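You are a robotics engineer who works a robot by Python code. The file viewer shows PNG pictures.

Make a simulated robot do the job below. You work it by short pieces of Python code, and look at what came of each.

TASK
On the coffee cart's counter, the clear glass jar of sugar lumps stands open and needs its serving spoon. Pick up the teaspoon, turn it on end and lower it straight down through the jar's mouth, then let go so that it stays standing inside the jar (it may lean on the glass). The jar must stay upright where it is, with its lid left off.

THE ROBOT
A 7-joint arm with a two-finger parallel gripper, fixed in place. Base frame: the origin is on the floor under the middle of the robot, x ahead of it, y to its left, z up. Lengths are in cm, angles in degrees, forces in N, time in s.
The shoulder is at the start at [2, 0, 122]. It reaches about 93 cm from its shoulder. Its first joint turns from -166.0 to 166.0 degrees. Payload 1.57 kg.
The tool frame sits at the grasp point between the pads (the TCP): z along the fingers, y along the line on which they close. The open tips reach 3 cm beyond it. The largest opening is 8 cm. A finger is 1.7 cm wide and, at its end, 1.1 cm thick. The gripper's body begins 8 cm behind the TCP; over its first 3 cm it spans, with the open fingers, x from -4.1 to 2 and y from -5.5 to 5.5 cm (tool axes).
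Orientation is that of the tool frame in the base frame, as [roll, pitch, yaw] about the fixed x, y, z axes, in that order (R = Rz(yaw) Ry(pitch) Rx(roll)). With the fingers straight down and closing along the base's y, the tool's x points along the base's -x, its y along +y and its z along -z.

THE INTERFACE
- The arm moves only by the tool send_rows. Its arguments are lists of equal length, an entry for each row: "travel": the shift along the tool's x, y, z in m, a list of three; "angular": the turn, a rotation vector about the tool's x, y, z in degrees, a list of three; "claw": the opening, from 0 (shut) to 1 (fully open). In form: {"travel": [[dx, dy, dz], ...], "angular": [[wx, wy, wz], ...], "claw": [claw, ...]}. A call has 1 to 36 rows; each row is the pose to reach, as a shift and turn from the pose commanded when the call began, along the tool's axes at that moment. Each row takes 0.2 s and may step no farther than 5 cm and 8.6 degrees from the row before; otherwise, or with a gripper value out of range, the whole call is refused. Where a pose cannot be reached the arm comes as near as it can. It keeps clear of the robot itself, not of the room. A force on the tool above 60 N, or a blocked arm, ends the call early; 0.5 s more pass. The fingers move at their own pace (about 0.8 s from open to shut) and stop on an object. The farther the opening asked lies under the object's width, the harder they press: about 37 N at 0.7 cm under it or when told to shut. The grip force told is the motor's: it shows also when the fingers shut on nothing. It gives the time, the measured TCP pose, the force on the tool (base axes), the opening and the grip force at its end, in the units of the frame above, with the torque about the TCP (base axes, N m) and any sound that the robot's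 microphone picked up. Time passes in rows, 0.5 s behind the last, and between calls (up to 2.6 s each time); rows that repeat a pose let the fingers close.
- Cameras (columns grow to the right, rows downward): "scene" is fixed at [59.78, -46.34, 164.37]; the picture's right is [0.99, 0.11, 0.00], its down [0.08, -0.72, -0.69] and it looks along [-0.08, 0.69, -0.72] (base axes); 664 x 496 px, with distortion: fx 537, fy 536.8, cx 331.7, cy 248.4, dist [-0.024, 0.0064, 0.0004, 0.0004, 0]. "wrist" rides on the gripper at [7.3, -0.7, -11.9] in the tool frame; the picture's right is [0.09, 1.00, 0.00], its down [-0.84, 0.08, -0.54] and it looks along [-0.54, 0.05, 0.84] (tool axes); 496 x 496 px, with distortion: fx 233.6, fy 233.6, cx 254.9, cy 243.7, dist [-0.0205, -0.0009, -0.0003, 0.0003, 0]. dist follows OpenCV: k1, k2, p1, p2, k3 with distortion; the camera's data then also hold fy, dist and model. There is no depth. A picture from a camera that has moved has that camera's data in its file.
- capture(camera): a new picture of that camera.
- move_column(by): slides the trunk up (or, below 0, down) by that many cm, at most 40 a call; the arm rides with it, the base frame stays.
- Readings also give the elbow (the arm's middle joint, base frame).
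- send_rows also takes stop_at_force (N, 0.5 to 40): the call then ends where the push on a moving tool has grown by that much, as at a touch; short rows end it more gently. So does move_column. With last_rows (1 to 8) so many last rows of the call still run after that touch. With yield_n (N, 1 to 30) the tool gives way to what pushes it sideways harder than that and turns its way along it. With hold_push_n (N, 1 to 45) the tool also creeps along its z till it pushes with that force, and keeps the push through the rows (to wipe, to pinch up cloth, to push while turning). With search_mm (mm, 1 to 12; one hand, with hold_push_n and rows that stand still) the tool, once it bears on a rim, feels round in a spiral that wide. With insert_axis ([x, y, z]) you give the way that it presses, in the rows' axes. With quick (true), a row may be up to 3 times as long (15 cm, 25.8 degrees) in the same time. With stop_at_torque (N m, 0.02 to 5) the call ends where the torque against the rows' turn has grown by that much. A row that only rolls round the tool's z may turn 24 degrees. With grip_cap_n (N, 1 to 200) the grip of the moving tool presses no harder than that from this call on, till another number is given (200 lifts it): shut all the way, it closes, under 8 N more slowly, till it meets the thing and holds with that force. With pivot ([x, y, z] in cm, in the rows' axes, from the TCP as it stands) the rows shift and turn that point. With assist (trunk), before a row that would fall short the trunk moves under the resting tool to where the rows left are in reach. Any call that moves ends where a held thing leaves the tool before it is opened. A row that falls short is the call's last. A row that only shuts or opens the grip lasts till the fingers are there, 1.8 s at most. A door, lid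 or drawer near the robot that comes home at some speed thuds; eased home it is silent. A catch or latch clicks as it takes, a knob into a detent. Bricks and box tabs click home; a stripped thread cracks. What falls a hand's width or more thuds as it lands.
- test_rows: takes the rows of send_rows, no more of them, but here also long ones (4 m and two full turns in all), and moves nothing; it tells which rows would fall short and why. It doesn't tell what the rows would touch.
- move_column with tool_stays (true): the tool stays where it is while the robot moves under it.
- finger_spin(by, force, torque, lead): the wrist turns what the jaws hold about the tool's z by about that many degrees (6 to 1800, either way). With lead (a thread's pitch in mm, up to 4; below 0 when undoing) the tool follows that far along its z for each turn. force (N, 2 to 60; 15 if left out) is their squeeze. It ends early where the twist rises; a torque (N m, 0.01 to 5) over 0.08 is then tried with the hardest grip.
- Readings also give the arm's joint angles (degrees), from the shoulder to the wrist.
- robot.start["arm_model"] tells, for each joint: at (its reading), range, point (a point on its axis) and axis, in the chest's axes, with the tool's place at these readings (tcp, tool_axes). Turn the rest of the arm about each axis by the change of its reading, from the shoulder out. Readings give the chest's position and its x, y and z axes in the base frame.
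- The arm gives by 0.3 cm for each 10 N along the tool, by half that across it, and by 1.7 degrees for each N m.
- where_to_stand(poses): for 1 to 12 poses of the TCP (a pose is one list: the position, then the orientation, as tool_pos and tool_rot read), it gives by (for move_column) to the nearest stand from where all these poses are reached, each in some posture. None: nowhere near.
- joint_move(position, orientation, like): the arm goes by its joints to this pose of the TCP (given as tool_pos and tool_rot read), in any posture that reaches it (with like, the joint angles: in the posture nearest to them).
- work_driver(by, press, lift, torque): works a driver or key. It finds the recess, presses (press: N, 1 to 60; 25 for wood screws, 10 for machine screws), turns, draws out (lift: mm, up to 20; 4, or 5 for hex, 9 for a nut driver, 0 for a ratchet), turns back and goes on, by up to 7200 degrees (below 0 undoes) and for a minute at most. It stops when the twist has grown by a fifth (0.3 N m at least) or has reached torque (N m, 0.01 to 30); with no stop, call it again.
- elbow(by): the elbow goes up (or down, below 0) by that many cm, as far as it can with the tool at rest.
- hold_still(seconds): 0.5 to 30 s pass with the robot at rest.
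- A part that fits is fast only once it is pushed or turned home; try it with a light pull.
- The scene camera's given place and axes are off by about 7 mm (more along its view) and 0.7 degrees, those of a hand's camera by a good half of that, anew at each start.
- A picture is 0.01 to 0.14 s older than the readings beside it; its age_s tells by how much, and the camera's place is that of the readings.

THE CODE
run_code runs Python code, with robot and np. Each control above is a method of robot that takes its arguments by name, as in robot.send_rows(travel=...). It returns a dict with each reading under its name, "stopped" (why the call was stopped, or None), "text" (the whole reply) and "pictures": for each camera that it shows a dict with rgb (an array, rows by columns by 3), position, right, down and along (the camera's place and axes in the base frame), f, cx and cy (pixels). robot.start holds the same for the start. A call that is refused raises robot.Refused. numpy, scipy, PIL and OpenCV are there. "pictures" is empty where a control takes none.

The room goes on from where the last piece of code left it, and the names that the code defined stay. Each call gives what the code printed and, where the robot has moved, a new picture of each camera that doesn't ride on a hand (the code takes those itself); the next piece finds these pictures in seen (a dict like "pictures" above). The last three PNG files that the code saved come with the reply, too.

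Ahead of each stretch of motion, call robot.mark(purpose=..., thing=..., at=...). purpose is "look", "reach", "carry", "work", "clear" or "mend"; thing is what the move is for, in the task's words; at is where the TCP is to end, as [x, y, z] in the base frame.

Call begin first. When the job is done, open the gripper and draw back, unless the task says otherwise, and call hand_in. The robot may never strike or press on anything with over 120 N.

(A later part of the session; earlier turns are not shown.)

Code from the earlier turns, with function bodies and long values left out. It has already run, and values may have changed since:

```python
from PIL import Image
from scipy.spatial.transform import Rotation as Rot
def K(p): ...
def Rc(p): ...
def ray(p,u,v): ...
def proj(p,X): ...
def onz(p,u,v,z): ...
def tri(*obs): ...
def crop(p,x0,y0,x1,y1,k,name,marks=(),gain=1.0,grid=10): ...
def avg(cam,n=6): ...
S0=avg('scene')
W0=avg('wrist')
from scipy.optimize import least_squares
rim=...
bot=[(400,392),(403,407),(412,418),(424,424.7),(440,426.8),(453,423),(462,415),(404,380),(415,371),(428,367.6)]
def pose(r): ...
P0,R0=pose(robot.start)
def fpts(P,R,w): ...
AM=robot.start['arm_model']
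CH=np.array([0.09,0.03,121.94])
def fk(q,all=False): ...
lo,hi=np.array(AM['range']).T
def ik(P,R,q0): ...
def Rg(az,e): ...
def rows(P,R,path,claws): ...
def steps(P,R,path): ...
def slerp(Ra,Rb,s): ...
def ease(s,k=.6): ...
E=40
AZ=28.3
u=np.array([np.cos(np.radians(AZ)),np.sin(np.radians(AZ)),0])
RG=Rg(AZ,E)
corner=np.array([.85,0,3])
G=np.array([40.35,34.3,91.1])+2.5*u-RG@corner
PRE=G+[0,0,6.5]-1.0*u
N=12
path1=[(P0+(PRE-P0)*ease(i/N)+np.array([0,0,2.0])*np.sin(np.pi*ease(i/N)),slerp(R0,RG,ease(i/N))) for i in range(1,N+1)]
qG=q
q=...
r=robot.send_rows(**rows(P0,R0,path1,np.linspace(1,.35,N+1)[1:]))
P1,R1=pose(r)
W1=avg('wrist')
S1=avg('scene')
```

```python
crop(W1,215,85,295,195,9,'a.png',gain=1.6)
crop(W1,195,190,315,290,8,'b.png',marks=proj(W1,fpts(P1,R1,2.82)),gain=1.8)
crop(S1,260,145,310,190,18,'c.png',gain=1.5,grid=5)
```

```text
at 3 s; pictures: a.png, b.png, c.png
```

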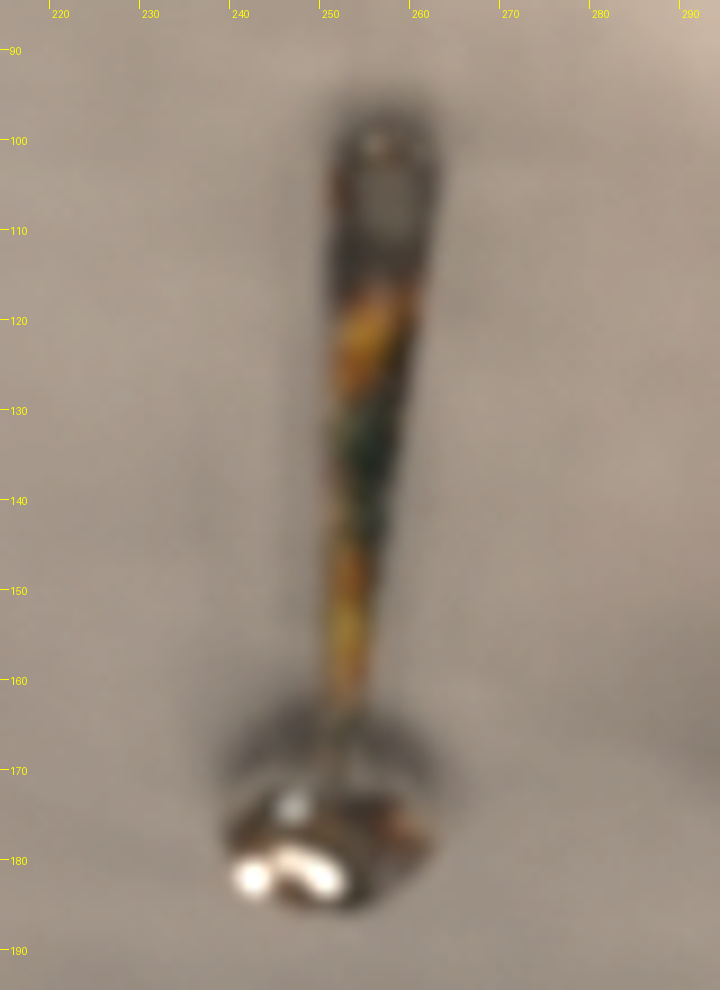

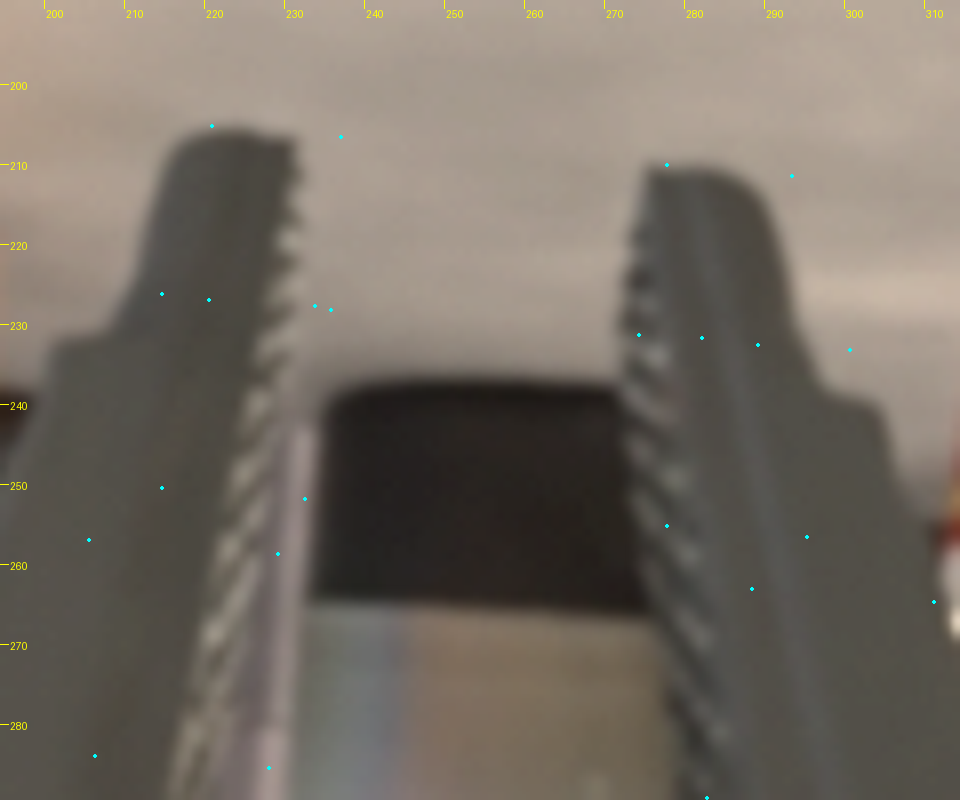

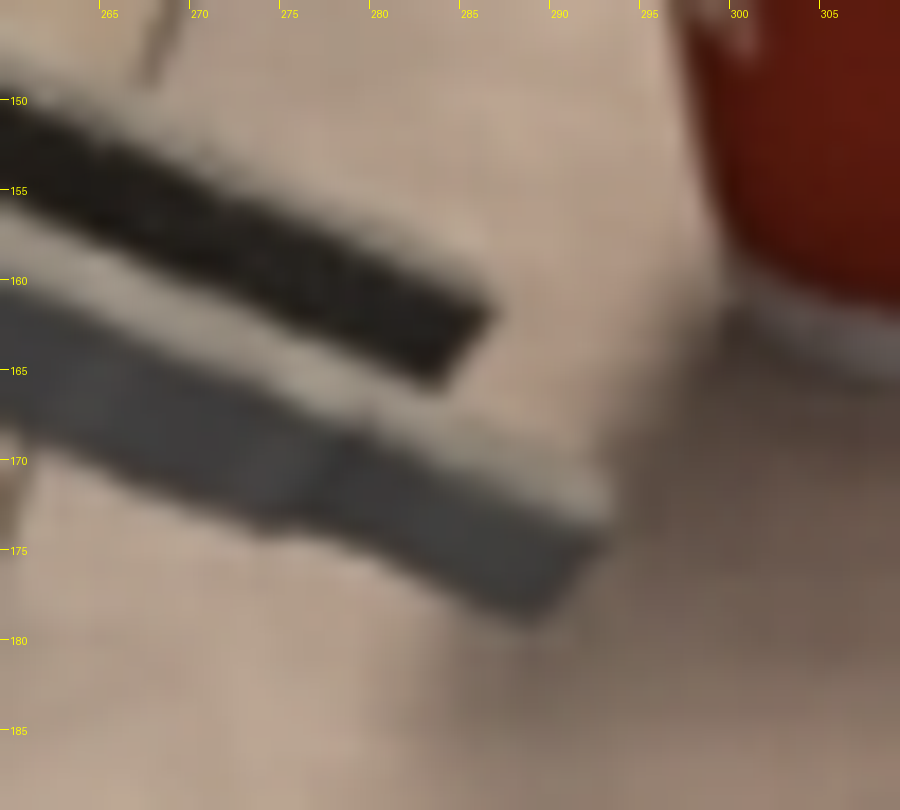

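```python
def corr(p,x):
    q=dict(p);R=Rc(p);q['position']=np.array(p['position'])+R.T@x[:3]
    R2=Rot.from_rotvec(np.radians(x[3:6])).as_matrix()@R
    q['right'],q['down'],q['along']=R2;return q
pics={'S':S0,'W0':W0,'W1':W1}
pts={'hend':[('S',282,202.3),('W0',200.3,238.8),('W1',257.4,97.5)],
 'tip':[('S',344.3,183),('W0',231.5,289.3),('W1',250.3,185.8)],
 'c1':[('S',301.7,323.2),('W0',49,267.8)],'c2':[('S',286.3,333.8),('W0',39,255.5)],
 'l1':[('S',418,389.5),('W0',34,327.5)],'l3':[('S',440.5,375),('W0',51.5,336.5)],'l4':[('S',429.5,401.5),('W0',29,331.3)],'l6':[('S',451.5,386),('W0',46.5,340.3)],
 'cup':[('S',311.4,117),('W0',282.8,297)]}
fing=[('S',P0,R0,8,.85,1,0,197,59.5),('S',P0,R0,8,-.85,1,0,205.5,59.7),('S',P0,R0,8,.85,-1,.8,182.3,83.3),('S',P0,R0,8,-.85,-1,.8,191.5,83.7),
 ('S',P1,R1,2.82,.85,1,0,283.7,166.6),('S',P1,R1,2.82,-.85,1,0,287.4,161.6),('S',P1,R1,2.82,.85,-1,.8,289,179.7),('S',P1,R1,2.82,-.85,-1,.8,293.3,174.3),
 ('W1',P1,R1,2.82,.85,-1,0,231.5,206.5),('W1',P1,R1,2.82,.85,1,0,275.3,210),
 ('W0',P0,R0,8,.85,-1,0,192.5,203.5),('W0',P0,R0,8,.85,1,0,312.5,213.7),('W0',P0,R0,8,-.85,-1,0,193.7,224),('W0',P0,R0,8,-.85,1,0,308,233)]
def bundle():
    names=list(pts)
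    X0=np.concatenate([tri(*[(pics[c],a,b) for c,a,b in pts[n]])[0] for n in names])
    def res(x):
        C={k:corr(p,x[:6] if k[0]=='S' else x[6:12]) for k,p in pics.items()}
        o=list(x[:3]/.5)+list(x[3:6]/.5)+list(x[6:9]/.3)+list(x[9:12]/.3)+[x[12]/.2]
        for i,n in enumerate(names):
            for c,a,b in pts[n]: o+=list((proj(C[c],x[13+3*i:16+3*i])[0]-[a,b])/.8)
        for c,P,R,w,fx,sy,t,a,b in fing:
            o+=list((proj(C[c],P+R@[fx,sy*(w/2+x[12]+t),3])[0]-[a,b])/.8)
        return np.array(o)
    o=least_squares(res,np.r_[np.zeros(13),X0])
    sd=np.sqrt(np.diag(np.linalg.inv(o.jac.T@o.jac)))
    print(o.x[:13].round(2),'rms',np.sqrt((o.fun**2).mean()).round(2),np.abs(o.fun).max().round(1))
    for i,n in enumerate(names):print(n,o.x[13+3*i:16+3*i].round(2),sd[13+3*i:16+3*i].round(2))
    return o.x[:6],o.x[6:12],{n:o.x[13+3*i:16+3*i] for i,n in enumerate(names)}
xs,xw,X=bundle()
d=X['tip']-X['hend'];print(np.linalg.norm(d),np.degrees(np.arctan2(d[1],d[0])))
Sc=corr(S0,xs);W1c=corr(W1,xw);W0c=corr(W0,xw)
# spoon profile: scene centre line cut with the spoon's vertical plane
uu=np.r_[d[:2],0]/np.linalg.norm(d[:2]);nn=np.array([-uu[1],uu[0],0])
for uv in [(282,202.3),(286,201.8),(290,200.7),(295,198.8),(300,196.7),(305,194.5),(310,192.3),(315,190.2),(320,188.2),(324,187.5),(344.3,183)]:
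    o,dd=ray(Sc,*uv);Q=o+dd*((X['hend']-o)@nn)/(dd@nn);print(uv,round((Q-X['hend'])@uu,2),Q[2].round(2))
print('counter edge',[tri((Sc,*a),(W0c,*b)) for a,b in []])
for v,l,rr in [(105,251,263.5),(115,250.7,262),(125,251,260.3),(140,251,257.8),(160,251,255)]:
    a=onz(W1c,l,v,X['hend'][2]+.2);b=onz(W1c,rr,v,X['hend'][2]+.2);print(v,round((a-X['hend'])@uu,2),round((a-X['hend'])@nn,2),round((b-X['hend'])@nn,2))
print('TCP rel',(P1-X['hend'])@uu,(P1-X['hend'])@nn)
```

```text
[ 0.3   0.19 -0.25  0.54 -0.16  0.23  0.32  0.04  0.   -0.09 -0.09 -0.16
  0.13] rms 0.6 1.9
hend [41.   34.22 90.02] [0.13 0.09 0.15]
tip [53.07 40.95 91.01] [0.16 0.14 0.14]
c1 [49.76  3.66 91.9 ] [0.17 0.19 0.22]
c2 [47.46  1.9  91.03] [0.18 0.19 0.23]
l1 [68.66 -6.62 92.74] [0.22 0.21 0.28]
l3 [72.03 -3.74 92.61] [0.22 0.22 0.28]
l4 [70.29 -8.43 92.85] [0.22 0.21 0.29]
l6 [73.58 -5.5  92.77] [0.23 0.22 0.29]
cup [ 44.92  50.01 100.57] [0.16 0.17 0.19]
13.85323614837163 29.118938472865608
(282, 202.3) -0.1 90.24
(286, 201.8) 0.76 90.09
(290, 200.7) 1.63 90.09
(295, 198.8) 2.74 90.24
(300, 196.7) 3.85 90.45
(305, 194.5) 4.97 90.68
(310, 192.3) 6.09 90.92
(315, 190.2) 7.21 91.13
(320, 188.2) 8.33 91.31
(324, 187.5) 9.23 91.21
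(344.3, 183) 13.86 90.96
counter edge []
105 0.5 -0.42 0.45
115 1.56 -0.4 0.44
125 2.75 -0.34 0.4
140 4.88 -0.26 0.34
160 8.6 -0.13 0.29
TCP rel -0.6250201192096961 0.23026810561948013
at 3 s; pictures: none, as the robot has not moved
```

```python
AZ=29.1;RG=Rg(AZ,E)
G=X['hend']+3.3*uu+0.03*nn;G[2]=89.95;G=G-RG@corner
print(G)
robot.mark(purpose='reach',thing='teaspoon',at=G.round(1).tolist())
T=G+[0,0,.9];N=6
path=[(P1+(T-P1)*ease(i/N),slerp(R1,RG,ease(i/N))) for i in range(1,N+1)]
r=robot.send_rows(**rows(P1,R1,path,np.linspace(.35,.26,N+1)[1:]))
print(r['text']);P2,R2=pose(r)
W2=avg('wrist');S2=avg('scene')
crop(W2,195,150,315,270,8,'a.png',gain=1.6)
crop(S2,250,160,360,225,10,'b.png',gain=1.4)
print('corner rel',(P2+R2@corner-X['hend'])@uu,(P2+R2@corner-X['hend'])@nn,(P2+R2@corner)[2])
```

```text
[42.33575511 35.00310841 92.52950061]
t: 4.8
tool_pos: [42.09, 35.17, 93.34]
tool_rot: [179.7, 49.8, -151.0]
ft_force: [-0.4, 0.6, 0.3]
torque: [0.01, -0.01, 0.01]
gripper_width: 2.1
gripper_force: 0.1
joint angles: [-96.8, 78.5, -56.3, 123.1, -15.5, -43.3, 79.9]
elbow: [0.7, 35.72, 127.46]
joints allow a turn about the tool's z of: [270.0, -20.0]
trunk travel left (down, up): [-40.0, 8.0]
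chest position: [0.02, 0.09, 122.13]
chest axes: [[1.0, 0.0, 0.0], [0.0, 1.0, 0.0], [0.0, 0.0, 1.0]]
corner rel 3.1575017424289 0.3080580114894923 90.75442685581154
at 5 s; pictures: scene, a.png, b.png
```

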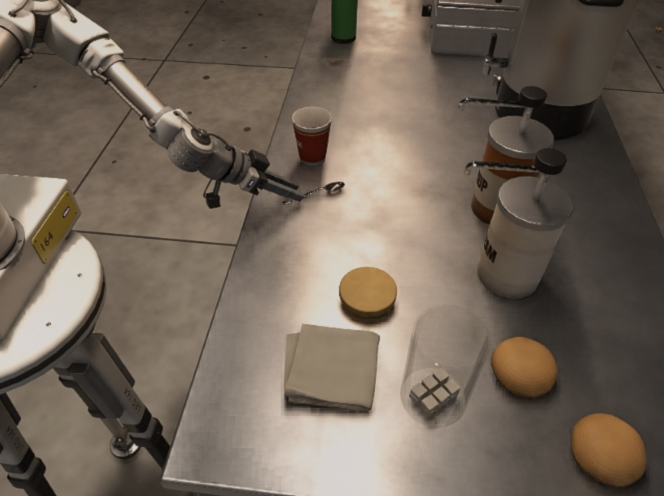

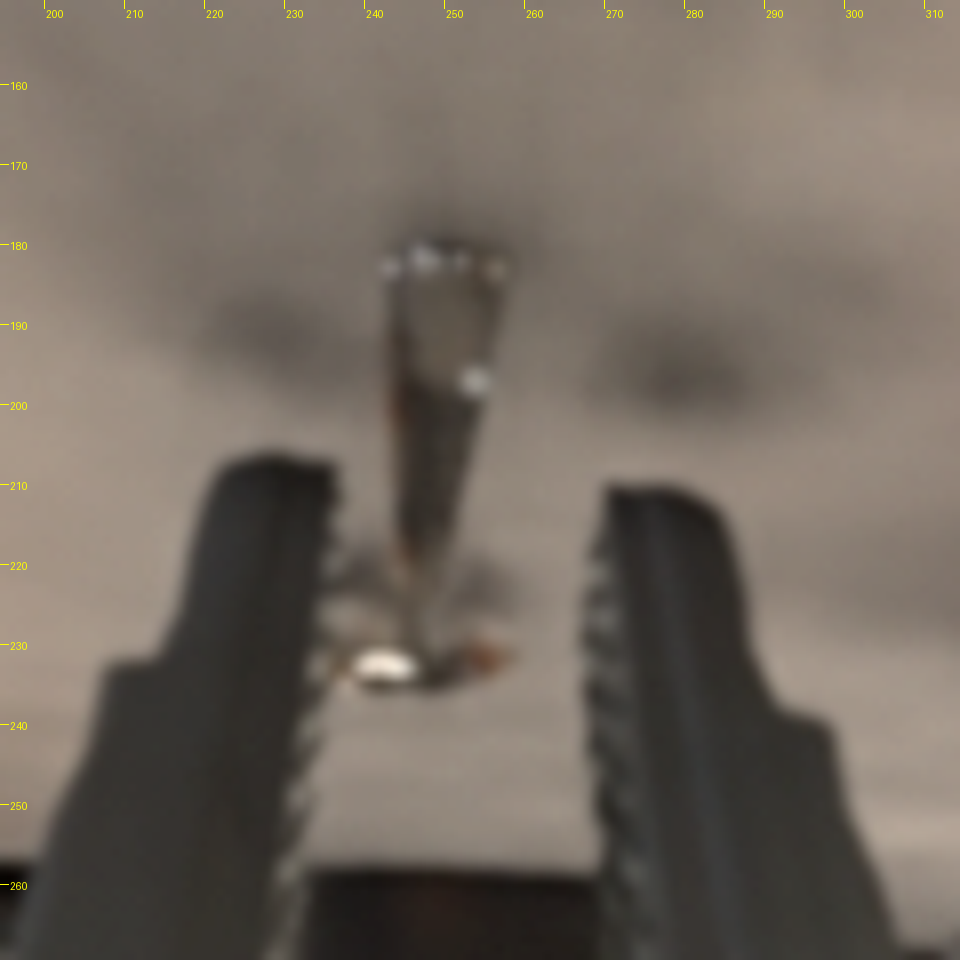

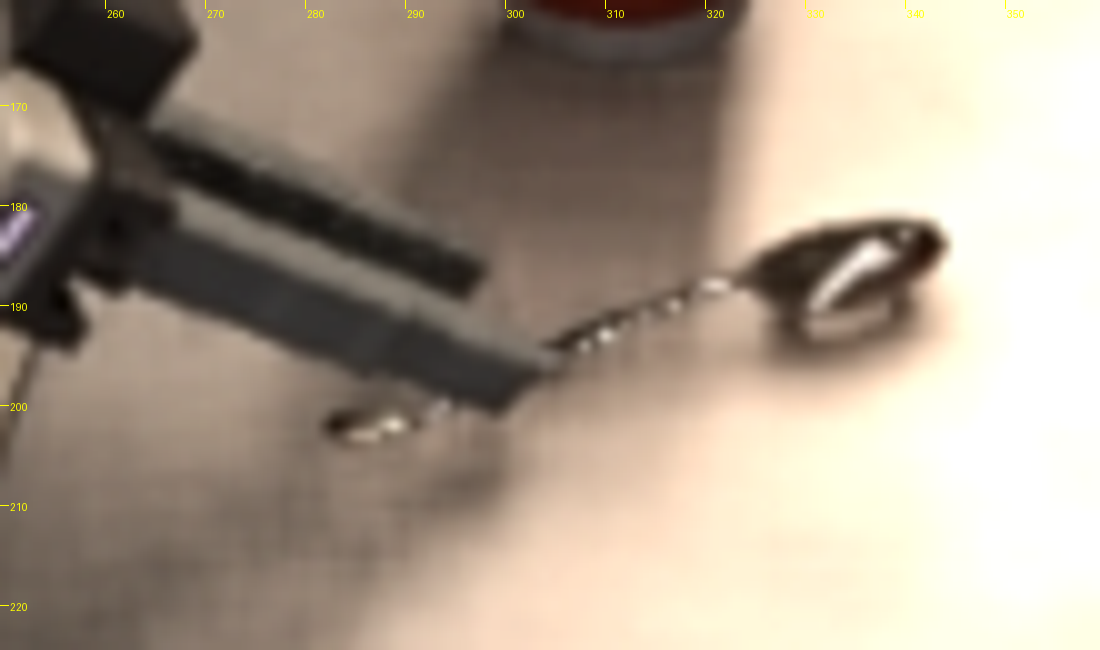

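```python
dz=[.25,.45,.6,.72,.84,.96,1.08,1.2,1.32]
path=[(P2+(-.28*nn+.25*uu)*min(1,(i+1)/3)-[0,0,z],R2) for i,z in enumerate(dz)]
r=robot.send_rows(**rows(P2,R2,path,[.26]*len(path)),stop_at_force=3)
print(r['text']);P3,R3=pose(r)
W3=avg('wrist');S3=avg('scene')
crop(W3,195,150,315,270,8,'a.png',gain=1.6)
crop(S3,250,160,360,225,10,'b.png',gain=1.4)
print('corner rel',(P3+R3@corner-X['hend'])@uu,(P3+R3@corner-X['hend'])@nn,(P3+R3@corner)[2])
```

```text
t: 7.0
tool_pos: [42.54, 34.78, 92.57]
tool_rot: [179.7, 49.8, -151.0]
ft_force: [0.8, 0.0, 0.8]
torque: [0.0, -0.05, 0.04]
gripper_width: 2.1
gripper_force: 0.0
joint angles: [-95.7, 79.6, -55.8, 122.5, -14.6, -44.1, 79.3]
elbow: [1.03, 35.99, 126.77]
joints allow a turn about the tool's z of: [270.0, -30.0]
trunk travel left (down, up): [-40.2, 7.8]
chest position: [0.02, 0.09, 122.13]
chest axes: [[1.0, 0.0, 0.0], [0.0, 1.0, 0.0], [0.0, 0.0, 1.0]]
stopped in row 8: the force on the tool changed by as much as was asked; the commanded pose now lies on the row's line, as far along as the tool got
corner rel 3.3608434565534977 -0.2516313195655734 89.98442685581153
at 7 s; pictures: scene, a.png, b.png
```

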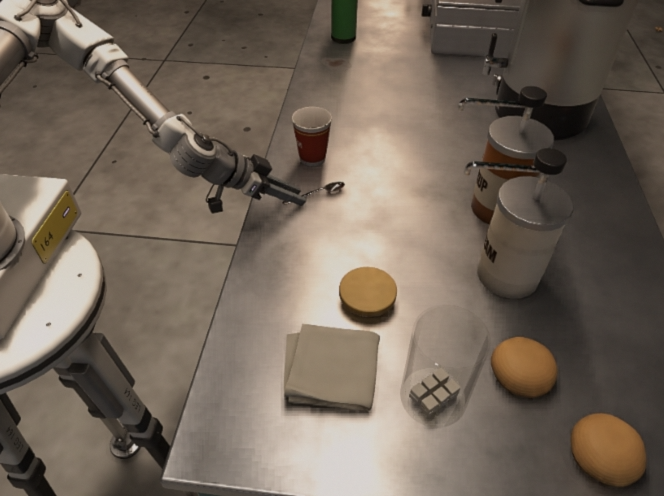

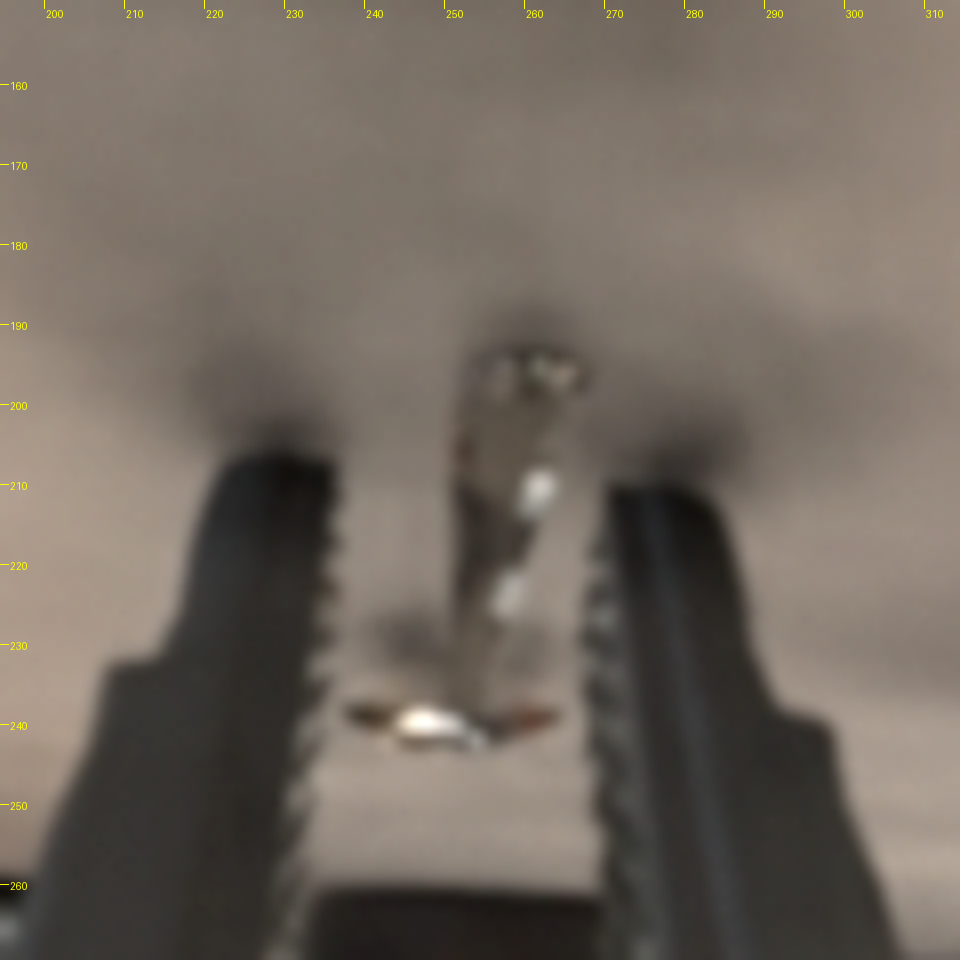

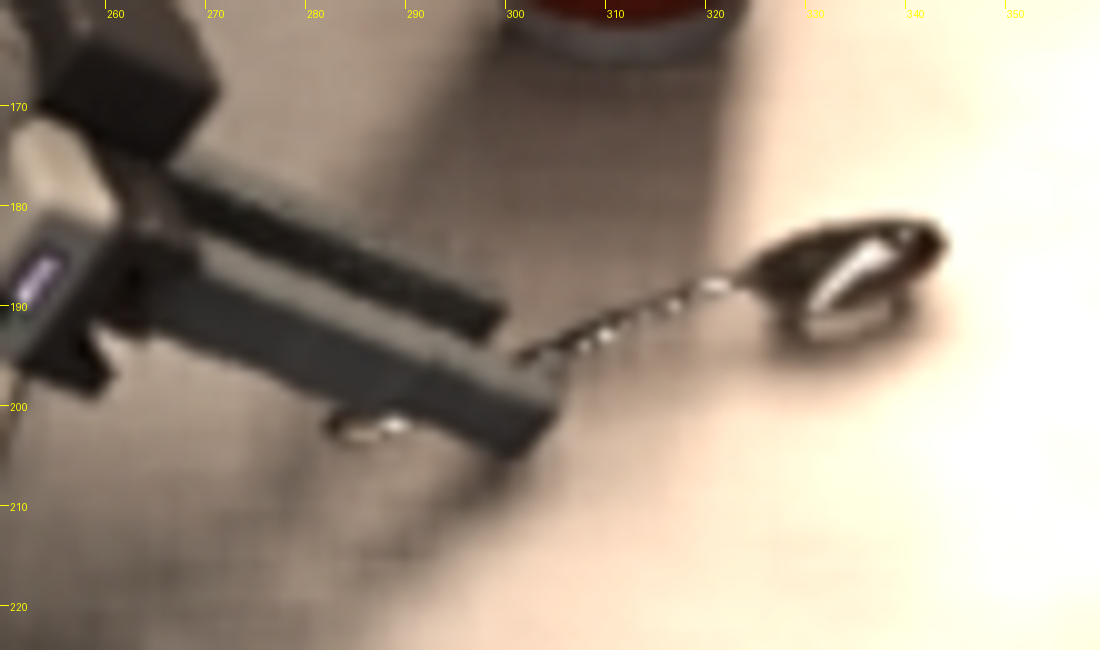

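```python
path=[(P3+[0,0,.02]+.05*nn,R3)]*5
r=robot.send_rows(**rows(P3,R3,path,[.17,.1,0,0,0]),grip_cap_n=28)
print(r['text']);P4,R4=pose(r)
W4=avg('wrist');S4=avg('scene')
crop(W4,195,150,315,270,8,'a.png',gain=1.6)
crop(S4,250,160,360,225,10,'b.png',gain=1.4)
print('corner rel',(P4+R4@corner-X['hend'])@uu,(P4+R4@corner-X['hend'])@nn,(P4+R4@corner)[2])
```

```text
t: 13.5
tool_pos: [42.5, 35.0, 92.57]
tool_rot: [179.7, 49.8, -151.0]
ft_force: [0.4, -0.2, -0.3]
mean force: [0.3, -0.17, 0.04]
torque: [0.03, -0.02, 0.0]
gripper_width: 0.71
gripper_force: 31.8
joint angles: [-95.8, 79.6, -55.7, 122.4, -14.6, -44.0, 79.3]
elbow: [1.43, 35.93, 126.83]
joints allow a turn about the tool's z of: [270.0, -30.0]
trunk travel left (down, up): [-40.2, 7.8]
chest position: [0.02, 0.09, 122.13]
chest axes: [[1.0, 0.0, 0.0], [0.0, 1.0, 0.0], [0.0, 0.0, 1.0]]
corner rel 3.43295631691407 -0.03997183980948967 89.98442685581153
at 14 s; pictures: scene, a.png, b.png
```

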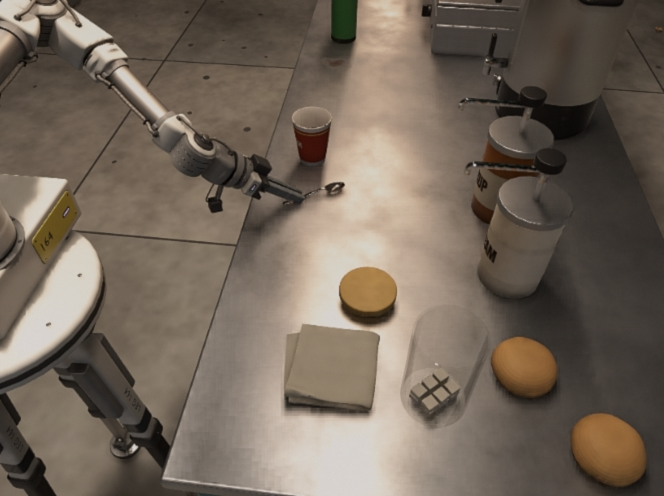

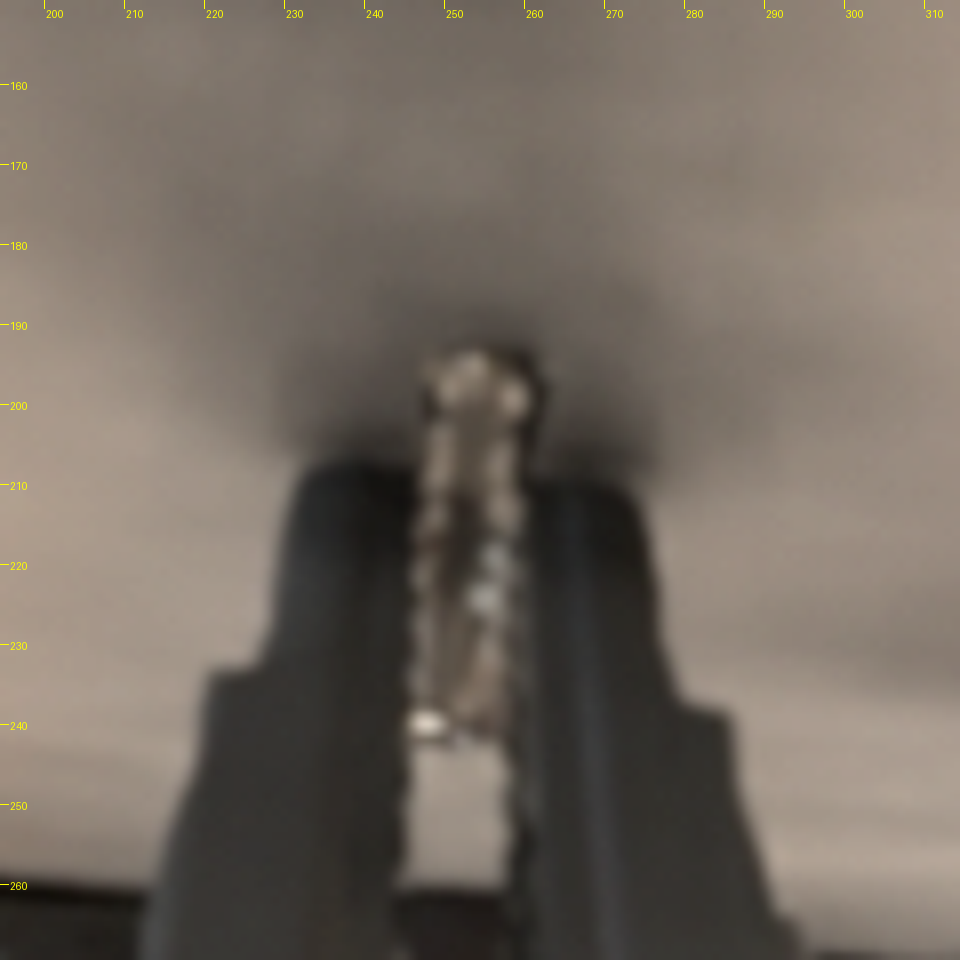

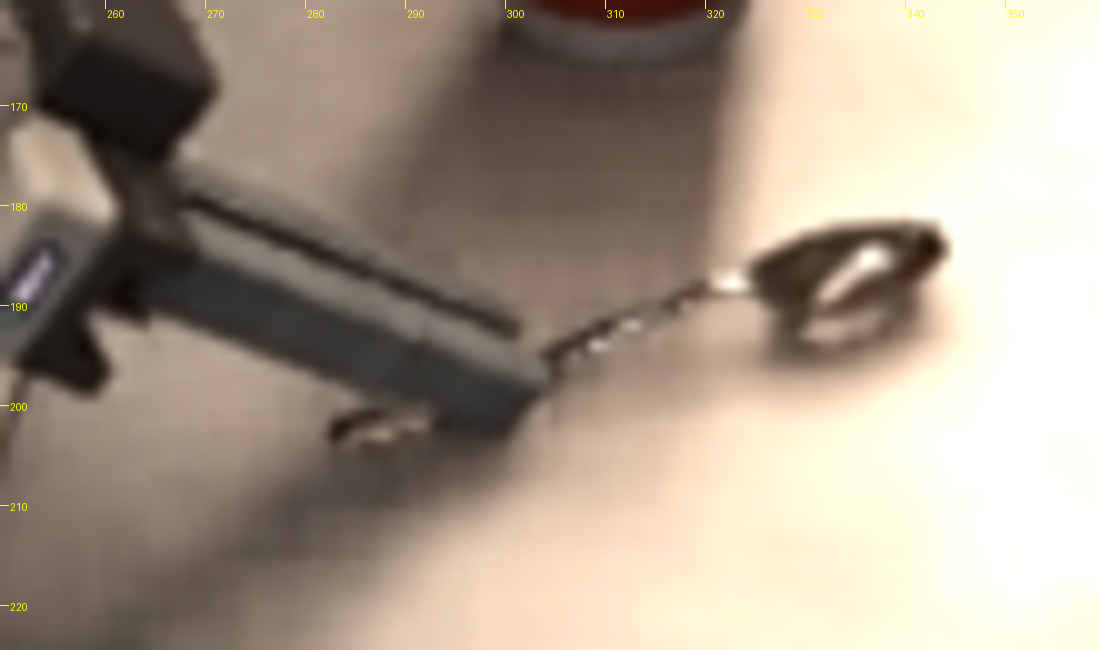

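```python
z0=89.97
def res(x):
    cx,cy,R,h=x
    return [np.linalg.norm(onz(Sc,a,b,z0+h)[:2]-[cx,cy])-R for a,b in rim]+[np.linalg.norm(onz(Sc,a,b,z0)[:2]-[cx,cy])-R for a,b in bot]
o=least_squares(res,[70,-5,5,12]);print(o.x.round(2),np.abs(o.fun).max().round(2));JAR=o.x
LC=(X['l1']+X['l3']+X['l4']+X['l6'])/4;dl=X['l3']-X['l1']+X['l6']-X['l4'];print('lumps',LC,np.degrees(np.arctan2(dl[1],dl[0])))
tipT=R4.T@(X['tip']-.1*nn-P4);endT=R4.T@(X['hend']+[0,0,.1]-P4);print(tipT,endT)
print('nozzle',tri((Sc,468,170),(W1c,41,343)),'pump top',tri((Sc,549,158),(W1c,60,335)))
YAW=101.5
RJ=Rg(AZ+YAW,E+90)
back=np.array([np.cos(np.radians(AZ+YAW+180)),np.sin(np.radians(AZ+YAW+180)),0])
tipJ=np.r_[LC[:2],z0+JAR[3]+3.0]+1.2*back
PJ=tipJ-RJ@tipT;print('PJ',PJ,'back',back,'end',PJ+RJ@endT)
LIFT=P4+np.array([.3,-.3,5.0])
N=26
def carry(s):
    sp=ease(s,.8)
    B=[LIFT,LIFT+[2,-3,14],PJ+[-10,10,4],PJ]
    p=(1-sp)**3*B[0]+3*(1-sp)**2*sp*B[1]+3*(1-sp)*sp**2*B[2]+sp**3*B[3]
    return p,slerp(R4,RJ,ease(s,.4))
path2=[carry(i/N) for i in range(1,N+1)]
print(steps(LIFT,R4,path2))
q=np.array(r['joint angles'])
for p,rr in path2:
    q,e=ik(p,rr,q);t=p+rr@tipT;print(p.round(0),'tip',t.round(1),'djar',np.linalg.norm(t[:2]-JAR[:2]).round(1),'cam',(p+rr@[7.3,-.7,-11.9]).round(0),q.round(0),round(e,2))
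print(robot.test_rows(**rows(P4,R4,[(LIFT,R4)]+path2+[(PJ-[0,0,17],RJ)],[0]*(N+2)))['text'])
```

```text
[71.2  -5.97  4.91 16.51] 0.15
lumps [71.13762538 -6.0754639  92.74422329] 41.13969141595392
[-6.63619626 -0.07653724 10.27012774] [2.96065535 0.04703993 0.28915397]
nozzle (array([ 73.49573601,  19.6499329 , 113.74881456]), [0.36, 0.36]) pump top (array([ 85.05431072,  20.64964389, 115.89014574]), [0.0, 0.0])
PJ [ 70.8726385   -5.88390792 121.61080179] back [ 0.65077422 -0.75927131  0.        ] end [ 72.43383006  -7.77766439 123.29236958]
(np.float64(3.62), np.float64(5.85))
[43. 35. 98.] tip [53.3 40.7 96.1] djar 50.0 cam [ 31.  27. 101.] [-96.  70. -60. 126. -26. -42.  78.] 0.0
[43. 34. 99.] tip [53.2 40.8 96.5] djar 50.1 cam [ 32.  26. 102.] [-95.  68. -61. 125. -31. -41.  78.] 0.0
[ 43.  34. 100.] tip [53.1 40.7 97. ] djar 50.1 cam [ 32.  26. 103.] [-95.  66. -62. 125. -38. -40.  77.] 0.0
[ 44.  33. 101.] tip [53.1 40.5 97.8] djar 49.9 cam [ 33.  25. 105.] [-94.  63. -64. 125. -45. -39.  76.] 0.0
[ 44.  33. 102.] tip [53.1 40.  98.6] djar 49.4 cam [ 34.  24. 107.] [-92.  60. -65. 124. -53. -38.  76.] 0.0
[ 45.  32. 104.] tip [53.3 39.1 99.6] djar 48.5 cam [ 35.  23. 109.] [-91.  56. -66. 123. -62. -37.  77.] 0.01
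[ 45.  30. 106.] tip [ 53.7  38.  100.7] djar 47.3 cam [ 37.  21. 112.] [-89.  54. -68. 121. -73. -36.  78.] 0.01
[ 46.  29. 107.] tip [ 54.2  36.4 101.8] djar 45.7 cam [ 38.  20. 114.] [-88.  51. -70. 120. -83. -37.  80.] 0.0
[ 48.  27. 109.] tip [ 54.8  34.5 103. ] djar 43.7 cam [ 40.  18. 117.] [-86.  50. -73. 117. -93. -40.  81.] 0.0
[ 49.  25. 111.] tip [ 55.6  32.3 104.2] djar 41.3 cam [ 42.  16. 120.] [ -84.   50.  -75.  115. -100.  -43.   81.] 0.0
[ 50.  22. 113.] tip [ 56.5  29.7 105.3] djar 38.6 cam [ 44.  14. 122.] [ -81.   50.  -78.  111. -107.  -47.   79.] 0.0
[ 52.  20. 115.] tip [ 57.6  26.8 106.4] djar 35.5 cam [ 46.  12. 125.] [ -78.   50.  -79.  108. -112.  -50.   77.] 0.0
[ 54.  17. 116.] tip [ 58.8  23.8 107.4] djar 32.2 cam [ 49.   9. 127.] [ -74.   50.  -80.  104. -117.  -53.   73.] 0.0
[ 56.  14. 118.] tip [ 60.1  20.6 108.3] djar 28.8 cam [ 51.   7. 129.] [ -69.   50.  -81.  100. -121.  -56.   69.] 0.0
[ 57.  11. 119.] tip [ 61.4  17.3 109. ] djar 25.2 cam [ 54.   5. 131.] [ -65.   51.  -80.   95. -124.  -58.   65.] 0.0
[ 59.   9. 120.] tip [ 62.8  14.  109.6] djar 21.7 cam [ 56.   3. 133.] [ -60.   52.  -80.   91. -127.  -60.   61.] 0.0
[ 61.   6. 121.] tip [ 64.1  10.8 110. ] djar 18.2 cam [ 58.   1. 134.] [ -56.   53.  -79.   86. -129.  -60.   57.] 0.0
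[ 63.   4. 122.] tip [ 65.4   7.8 110.3] djar 14.9 cam [ 60.  -0. 135.] [ -52.   54.  -79.   82. -131.  -61.   53.] 0.0
[ 64.   2. 122.] tip [ 66.7   5.  110.4] djar 11.8 cam [ 62.  -1. 135.] [ -48.   55.  -78.   79. -133.  -61.   49.] 0.0
[ 66.  -0. 122.] tip [ 67.8   2.4 110.4] djar 9.0 cam [ 64.  -2. 136.] [ -45.   56.  -77.   75. -134.  -60.   46.] 0.0
[ 67.  -2. 122.] tip [6.890e+01 1.000e-01 1.103e+02] djar 6.5 cam [ 66.  -3. 136.] [ -43.   58.  -77.   73. -135.  -60.   42.] 0.0
[ 68.  -3. 122.] tip [ 69.8  -1.9 110.2] djar 4.3 cam [ 67.  -4. 136.] [ -41.   59.  -77.   71. -136.  -59.   39.] 0.0
[ 69.  -4. 122.] tip [ 70.6  -3.6 109.9] djar 2.4 cam [ 68.  -4. 136.] [ -39.   60.  -76.   69. -137.  -57.   37.] 0.0
[ 70.  -5. 122.] tip [ 71.2  -5.1 109.7] djar 0.9 cam [ 69.  -4. 136.] [ -38.   61.  -76.   68. -138.  -56.   34.] 0.0
[ 71.  -6. 122.] tip [ 71.6  -6.2 109.6] djar 0.5 cam [ 70.  -4. 136.] [ -38.   62.  -76.   68. -139.  -54.   32.] 0.0
[ 71.  -6. 122.] tip [ 71.9  -7.  109.5] djar 1.2 cam [ 70.  -4. 135.] [ -38.   62.  -76.   68. -139.  -53.   30.] 0.0
every row is in reach
at 14 s; pictures: scene
```

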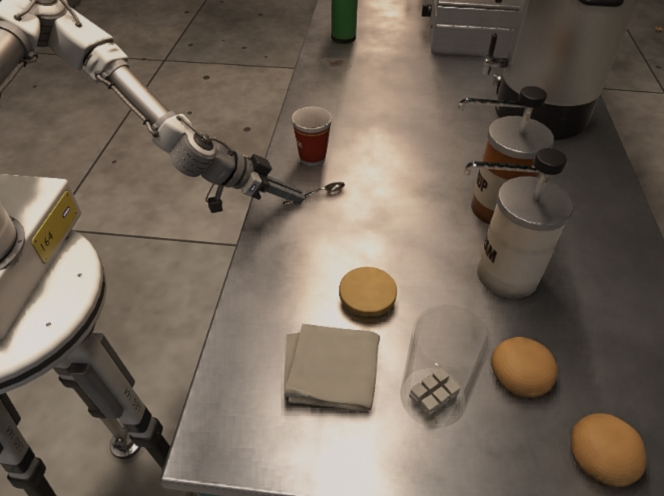

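```python
robot.mark(purpose='carry',thing='teaspoon',at=PJ.round(1).tolist())
path=[(P4+(LIFT-P4)*s,R4) for s in (.1,.35,.68,1)]
r=robot.send_rows(**rows(P4,R4,path,[0]*4))
print(r['text']);P5,R5=pose(r)
W5=avg('wrist');S5=avg('scene')
crop(W5,195,150,315,270,8,'a.png',gain=1.6)
crop(S5,250,140,360,205,10,'b.png',gain=1.4,marks=proj(Sc,[P5+R5@tipT,P5+R5@endT]))
```

```text
t: 14.8
tool_pos: [42.85, 34.71, 97.72]
tool_rot: [179.8, 49.7, -151.0]
ft_force: [0.3, -0.1, -0.1]
torque: [-0.01, 0.0, -0.01]
gripper_width: 0.71
gripper_force: 32.2
joint angles: [-96.1, 71.6, -59.3, 125.5, -21.8, -42.3, 79.0]
elbow: [1.21, 34.81, 131.68]
joints allow a turn about the tool's z of: [280.0, -30.0]
trunk travel left (down, up): [-40.2, 7.8]
chest position: [0.02, 0.1, 122.08]
chest axes: [[1.0, 0.0, 0.0001], [0.0, 1.0, -0.0001], [-0.0001, 0.0001, 1.0]]
at 15 s; pictures: scene, a.png, b.png
```

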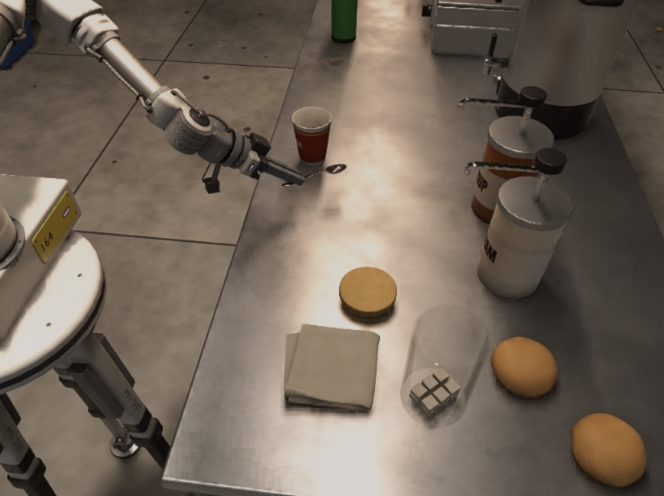

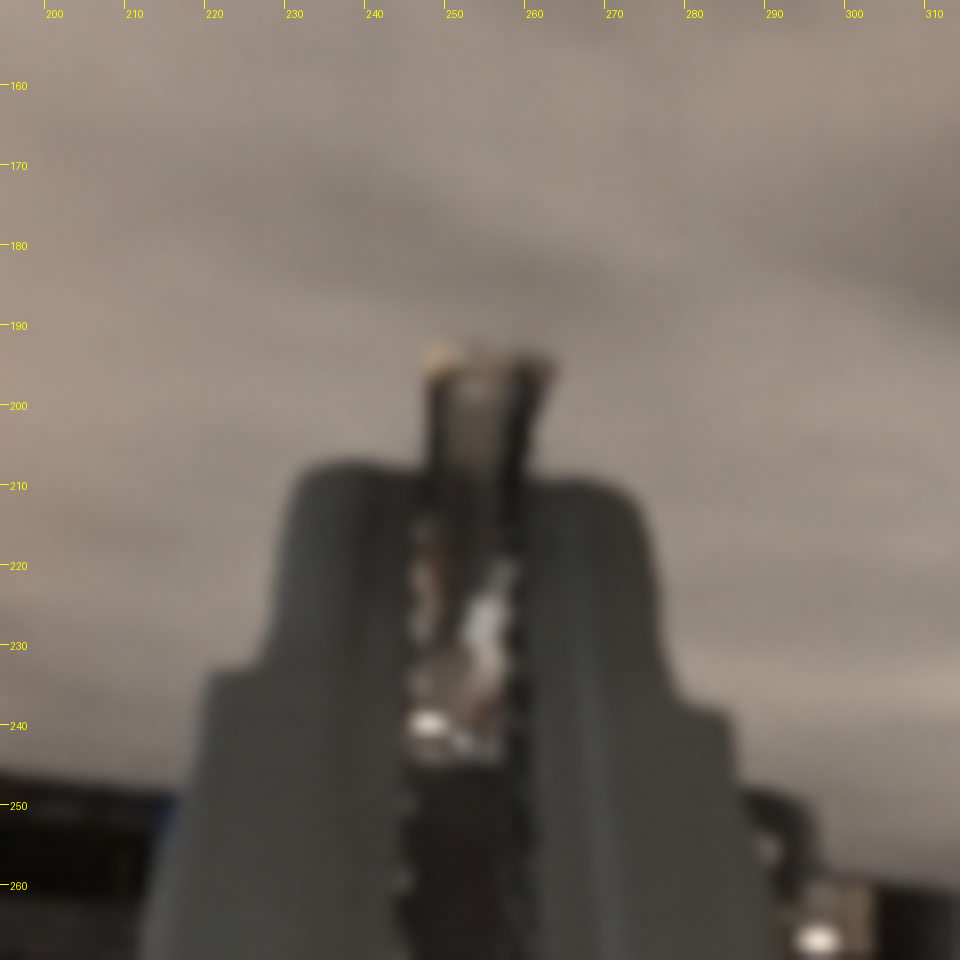

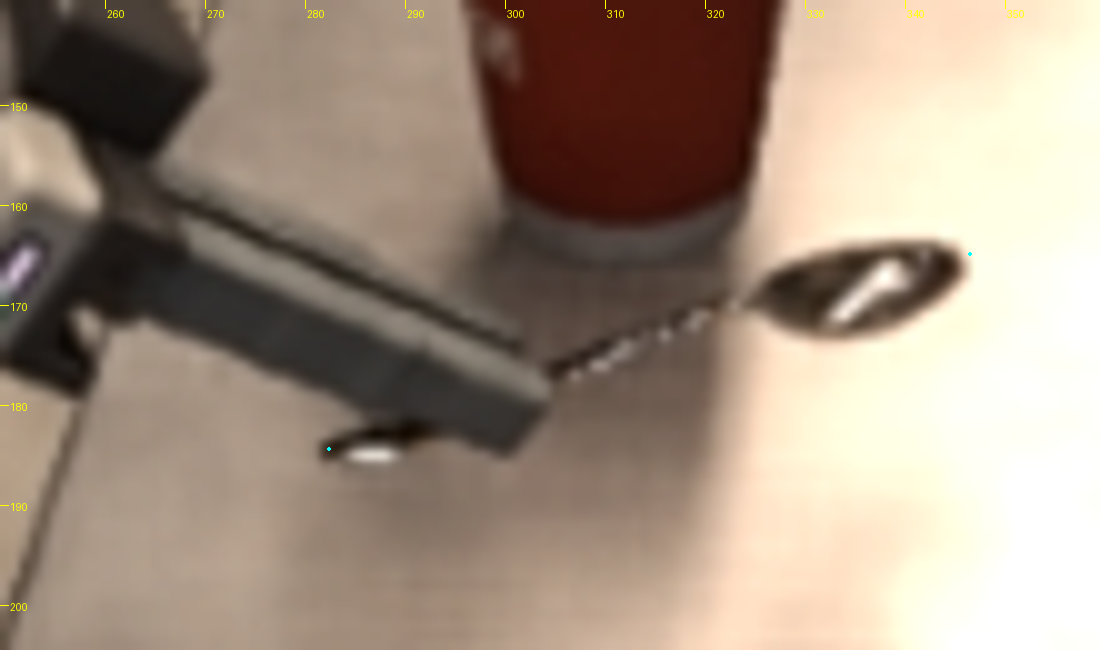

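```python
r=robot.send_rows(**rows(LIFT,R4,path2,[0]*len(path2)))
print(r['text']);P6,R6=pose(r)
W6=avg('wrist');S6=avg('scene')
th=np.linspace(0,2*np.pi,36,endpoint=False)
def ring(c,R,z): return np.c_[c[0]+R*np.cos(th),c[1]+R*np.sin(th),np.full(len(th),z)]
W6c=corr(W6,xw)
mk=np.r_[ring(JAR,JAR[2],z0+JAR[3]),[P6+R6@tipT,P6+R6@endT]]
crop(W6,170,160,340,330,6,'a.png',gain=1.4,marks=proj(W6c,mk))
crop(S6,370,170,540,440,4,'b.png',gain=1.3,marks=proj(Sc,mk))
print(P6+R6@tipT,P6+R6@endT)
```

```text
t: 20.5
tool_pos: [70.52, -5.91, 121.92]
tool_rot: [-179.7, -40.2, -49.7]
ft_force: [0.8, -0.4, -0.8]
torque: [0.0, -0.04, 0.01]
gripper_width: 0.71
gripper_force: 31.4
joint angles: [-38.6, 62.7, -76.8, 68.5, -138.7, -52.5, 29.8]
elbow: [29.33, 17.78, 138.13]
joints allow a turn about the tool's z of: [150.0, -210.0]
trunk travel left (down, up): [-40.2, 7.8]
chest position: [0.05, 0.0, 122.26]
chest axes: [[1.0, 0.0, 0.0], [0.0, 1.0, 0.0], [0.0, 0.0, 1.0]]
[ 71.62829987  -7.01539007 109.79274695] [ 72.06870468  -7.80655641 123.60993801]
at 21 s; pictures: scene, a.png, b.png
```

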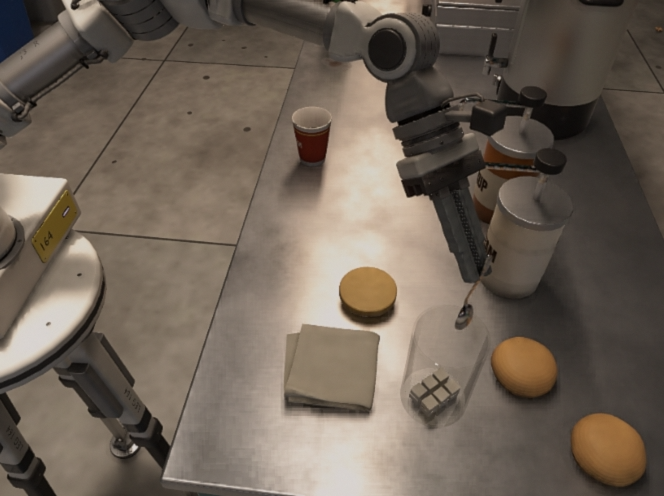

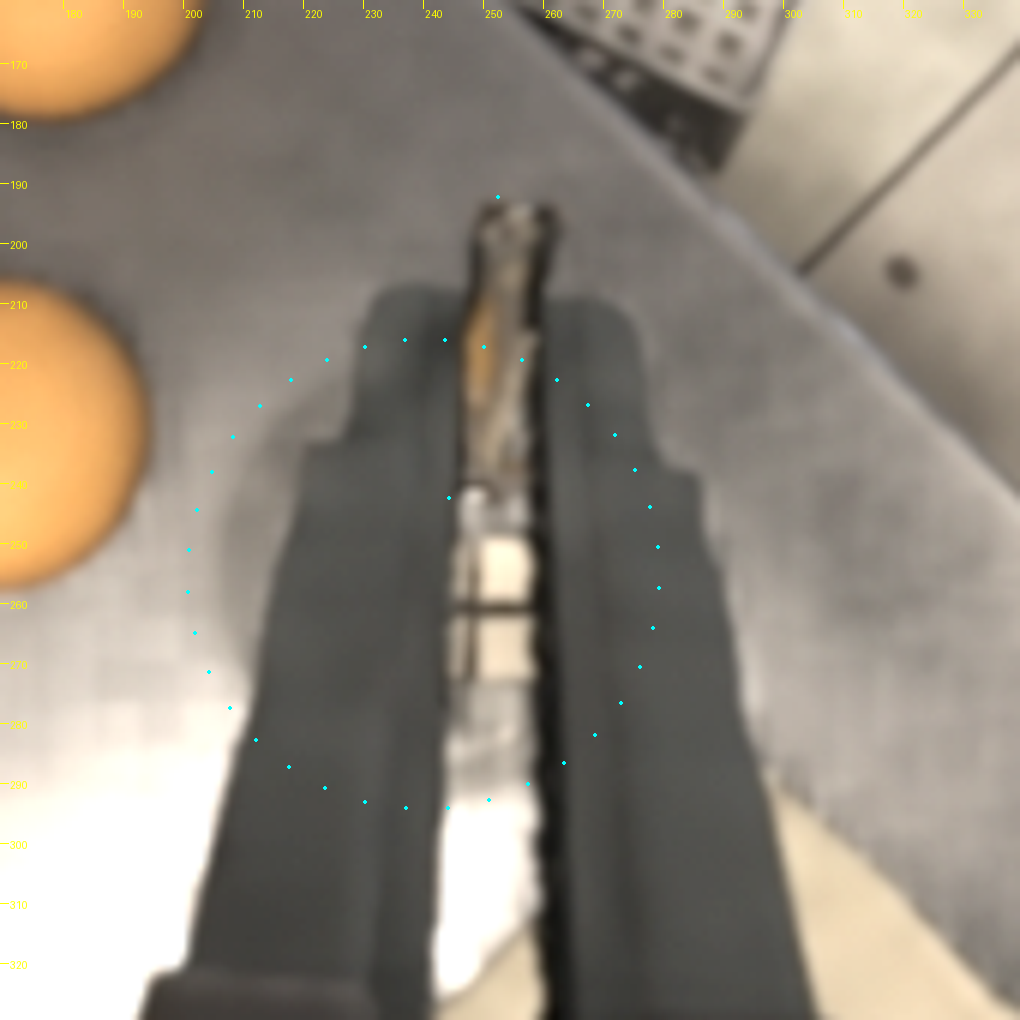

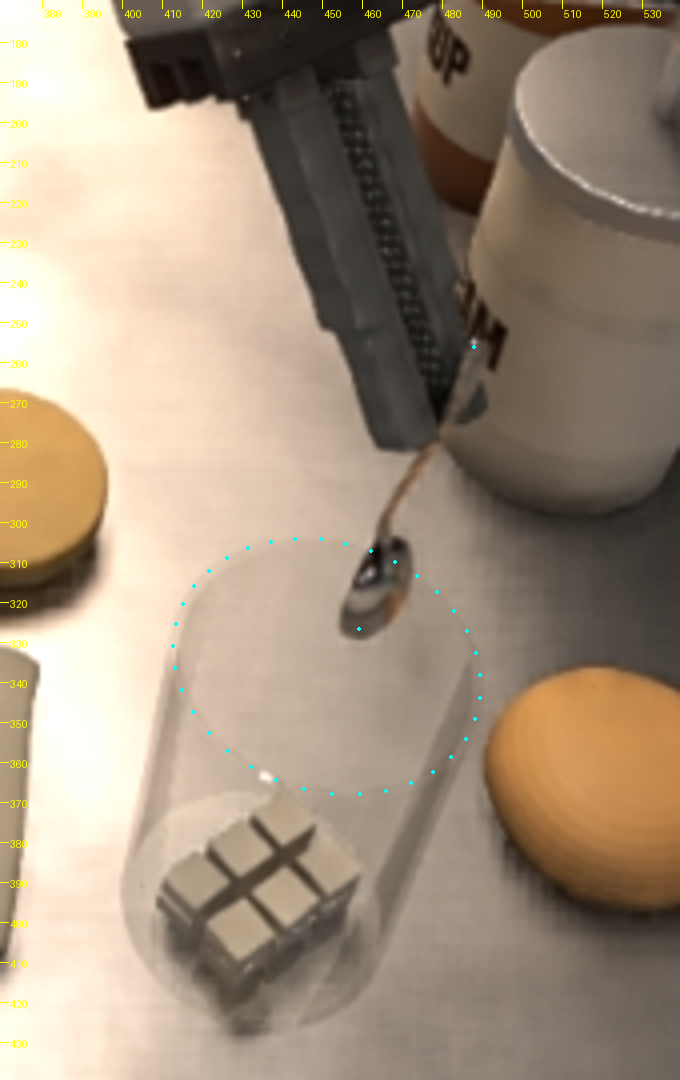

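```python
for nm,Wp,P,R in [('0',W0,P0,R0),('1',W1,P1,R1),('2',W2,P2,R2),('3',W3,P3,R3),('4',W4,P4,R4),('5',W5,P5,R5),('6',W6,P6,R6)]:
    c=corr(Wp,xw)
    print(nm,(R.T@(Wp['position']-P)).round(2),(R.T@Wp['along']).round(4),(R.T@Wp['right']).round(4),proj(c,[P+R@tipT,P+R@endT,P+R@corner]).round(1).tolist())
lum=[X[k] for k in('l1','l3','l4','l6')];lum+=[(lum[0]+lum[1])/2,(lum[2]+lum[3])/2]
print(proj(W6c,lum).round(1))
crop(W6,225,225,285,300,13,'a.png',gain=1.2,marks=proj(W6c,lum),grid=5)
Image.fromarray(W6['rgb']).resize((992,992),Image.LANCZOS).save('w.png')
crop(S6,440,240,505,340,10,'b.png',gain=1.5,marks=proj(Sc,[P6+R6@tipT,P6+R6@endT]+[P6+R6@[a,b,3] for a in(-.85,.85) for b in (-.48,.48,-1.28,1.28)]))
```

```text
0 [  7.4   -0.92 -11.78] [-0.5389  0.0514  0.8408] [ 9.470e-02  9.955e-01 -1.000e-04] [[247.3, 242.6], [258.5, 192.5], [254.1, 207.8]]
1 [  7.46  -0.84 -11.84] [-0.5387  0.0528  0.8409] [ 0.0937  0.9956 -0.0025] [[246.2, 242.8], [256.5, 193.1], [252.4, 208.2]]
2 [  7.39  -0.76 -11.82] [-0.5407  0.0482  0.8398] [0.0914 0.9958 0.0016] [[246.6, 241.9], [256.2, 191.4], [252.4, 206.9]]
3 [  7.41  -0.71 -11.85] [-0.5408  0.0481  0.8397] [0.0907 0.9959 0.0014] [[246.2, 241.8], [255.2, 191.3], [251.7, 206.7]]
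4 [  7.39  -0.81 -11.93] [-0.5409  0.048   0.8397] [0.0907 0.9959 0.0015] [[247.1, 241.4], [257.1, 190.8], [253.1, 206.3]]
5 [  7.57  -0.78 -11.92] [-0.5398  0.0496  0.8403] [9.220e-02 9.957e-01 4.000e-04] [[246.4, 243.0], [255.9, 194.2], [252.2, 208.9]]
6 [  7.41  -0.63 -11.71] [-0.5399  0.0527  0.8401] [ 0.0922  0.9958 -0.0033] [[244.3, 242.5], [252.6, 192.3], [249.3, 207.6]]
[[253.1 267.7]
 [228.8 266.1]
 [253.6 254.4]
 [229.6 253.3]
 [241.  266.9]
 [241.6 253.8]]
at 21 s; pictures: a.png, w.png, b.png
```

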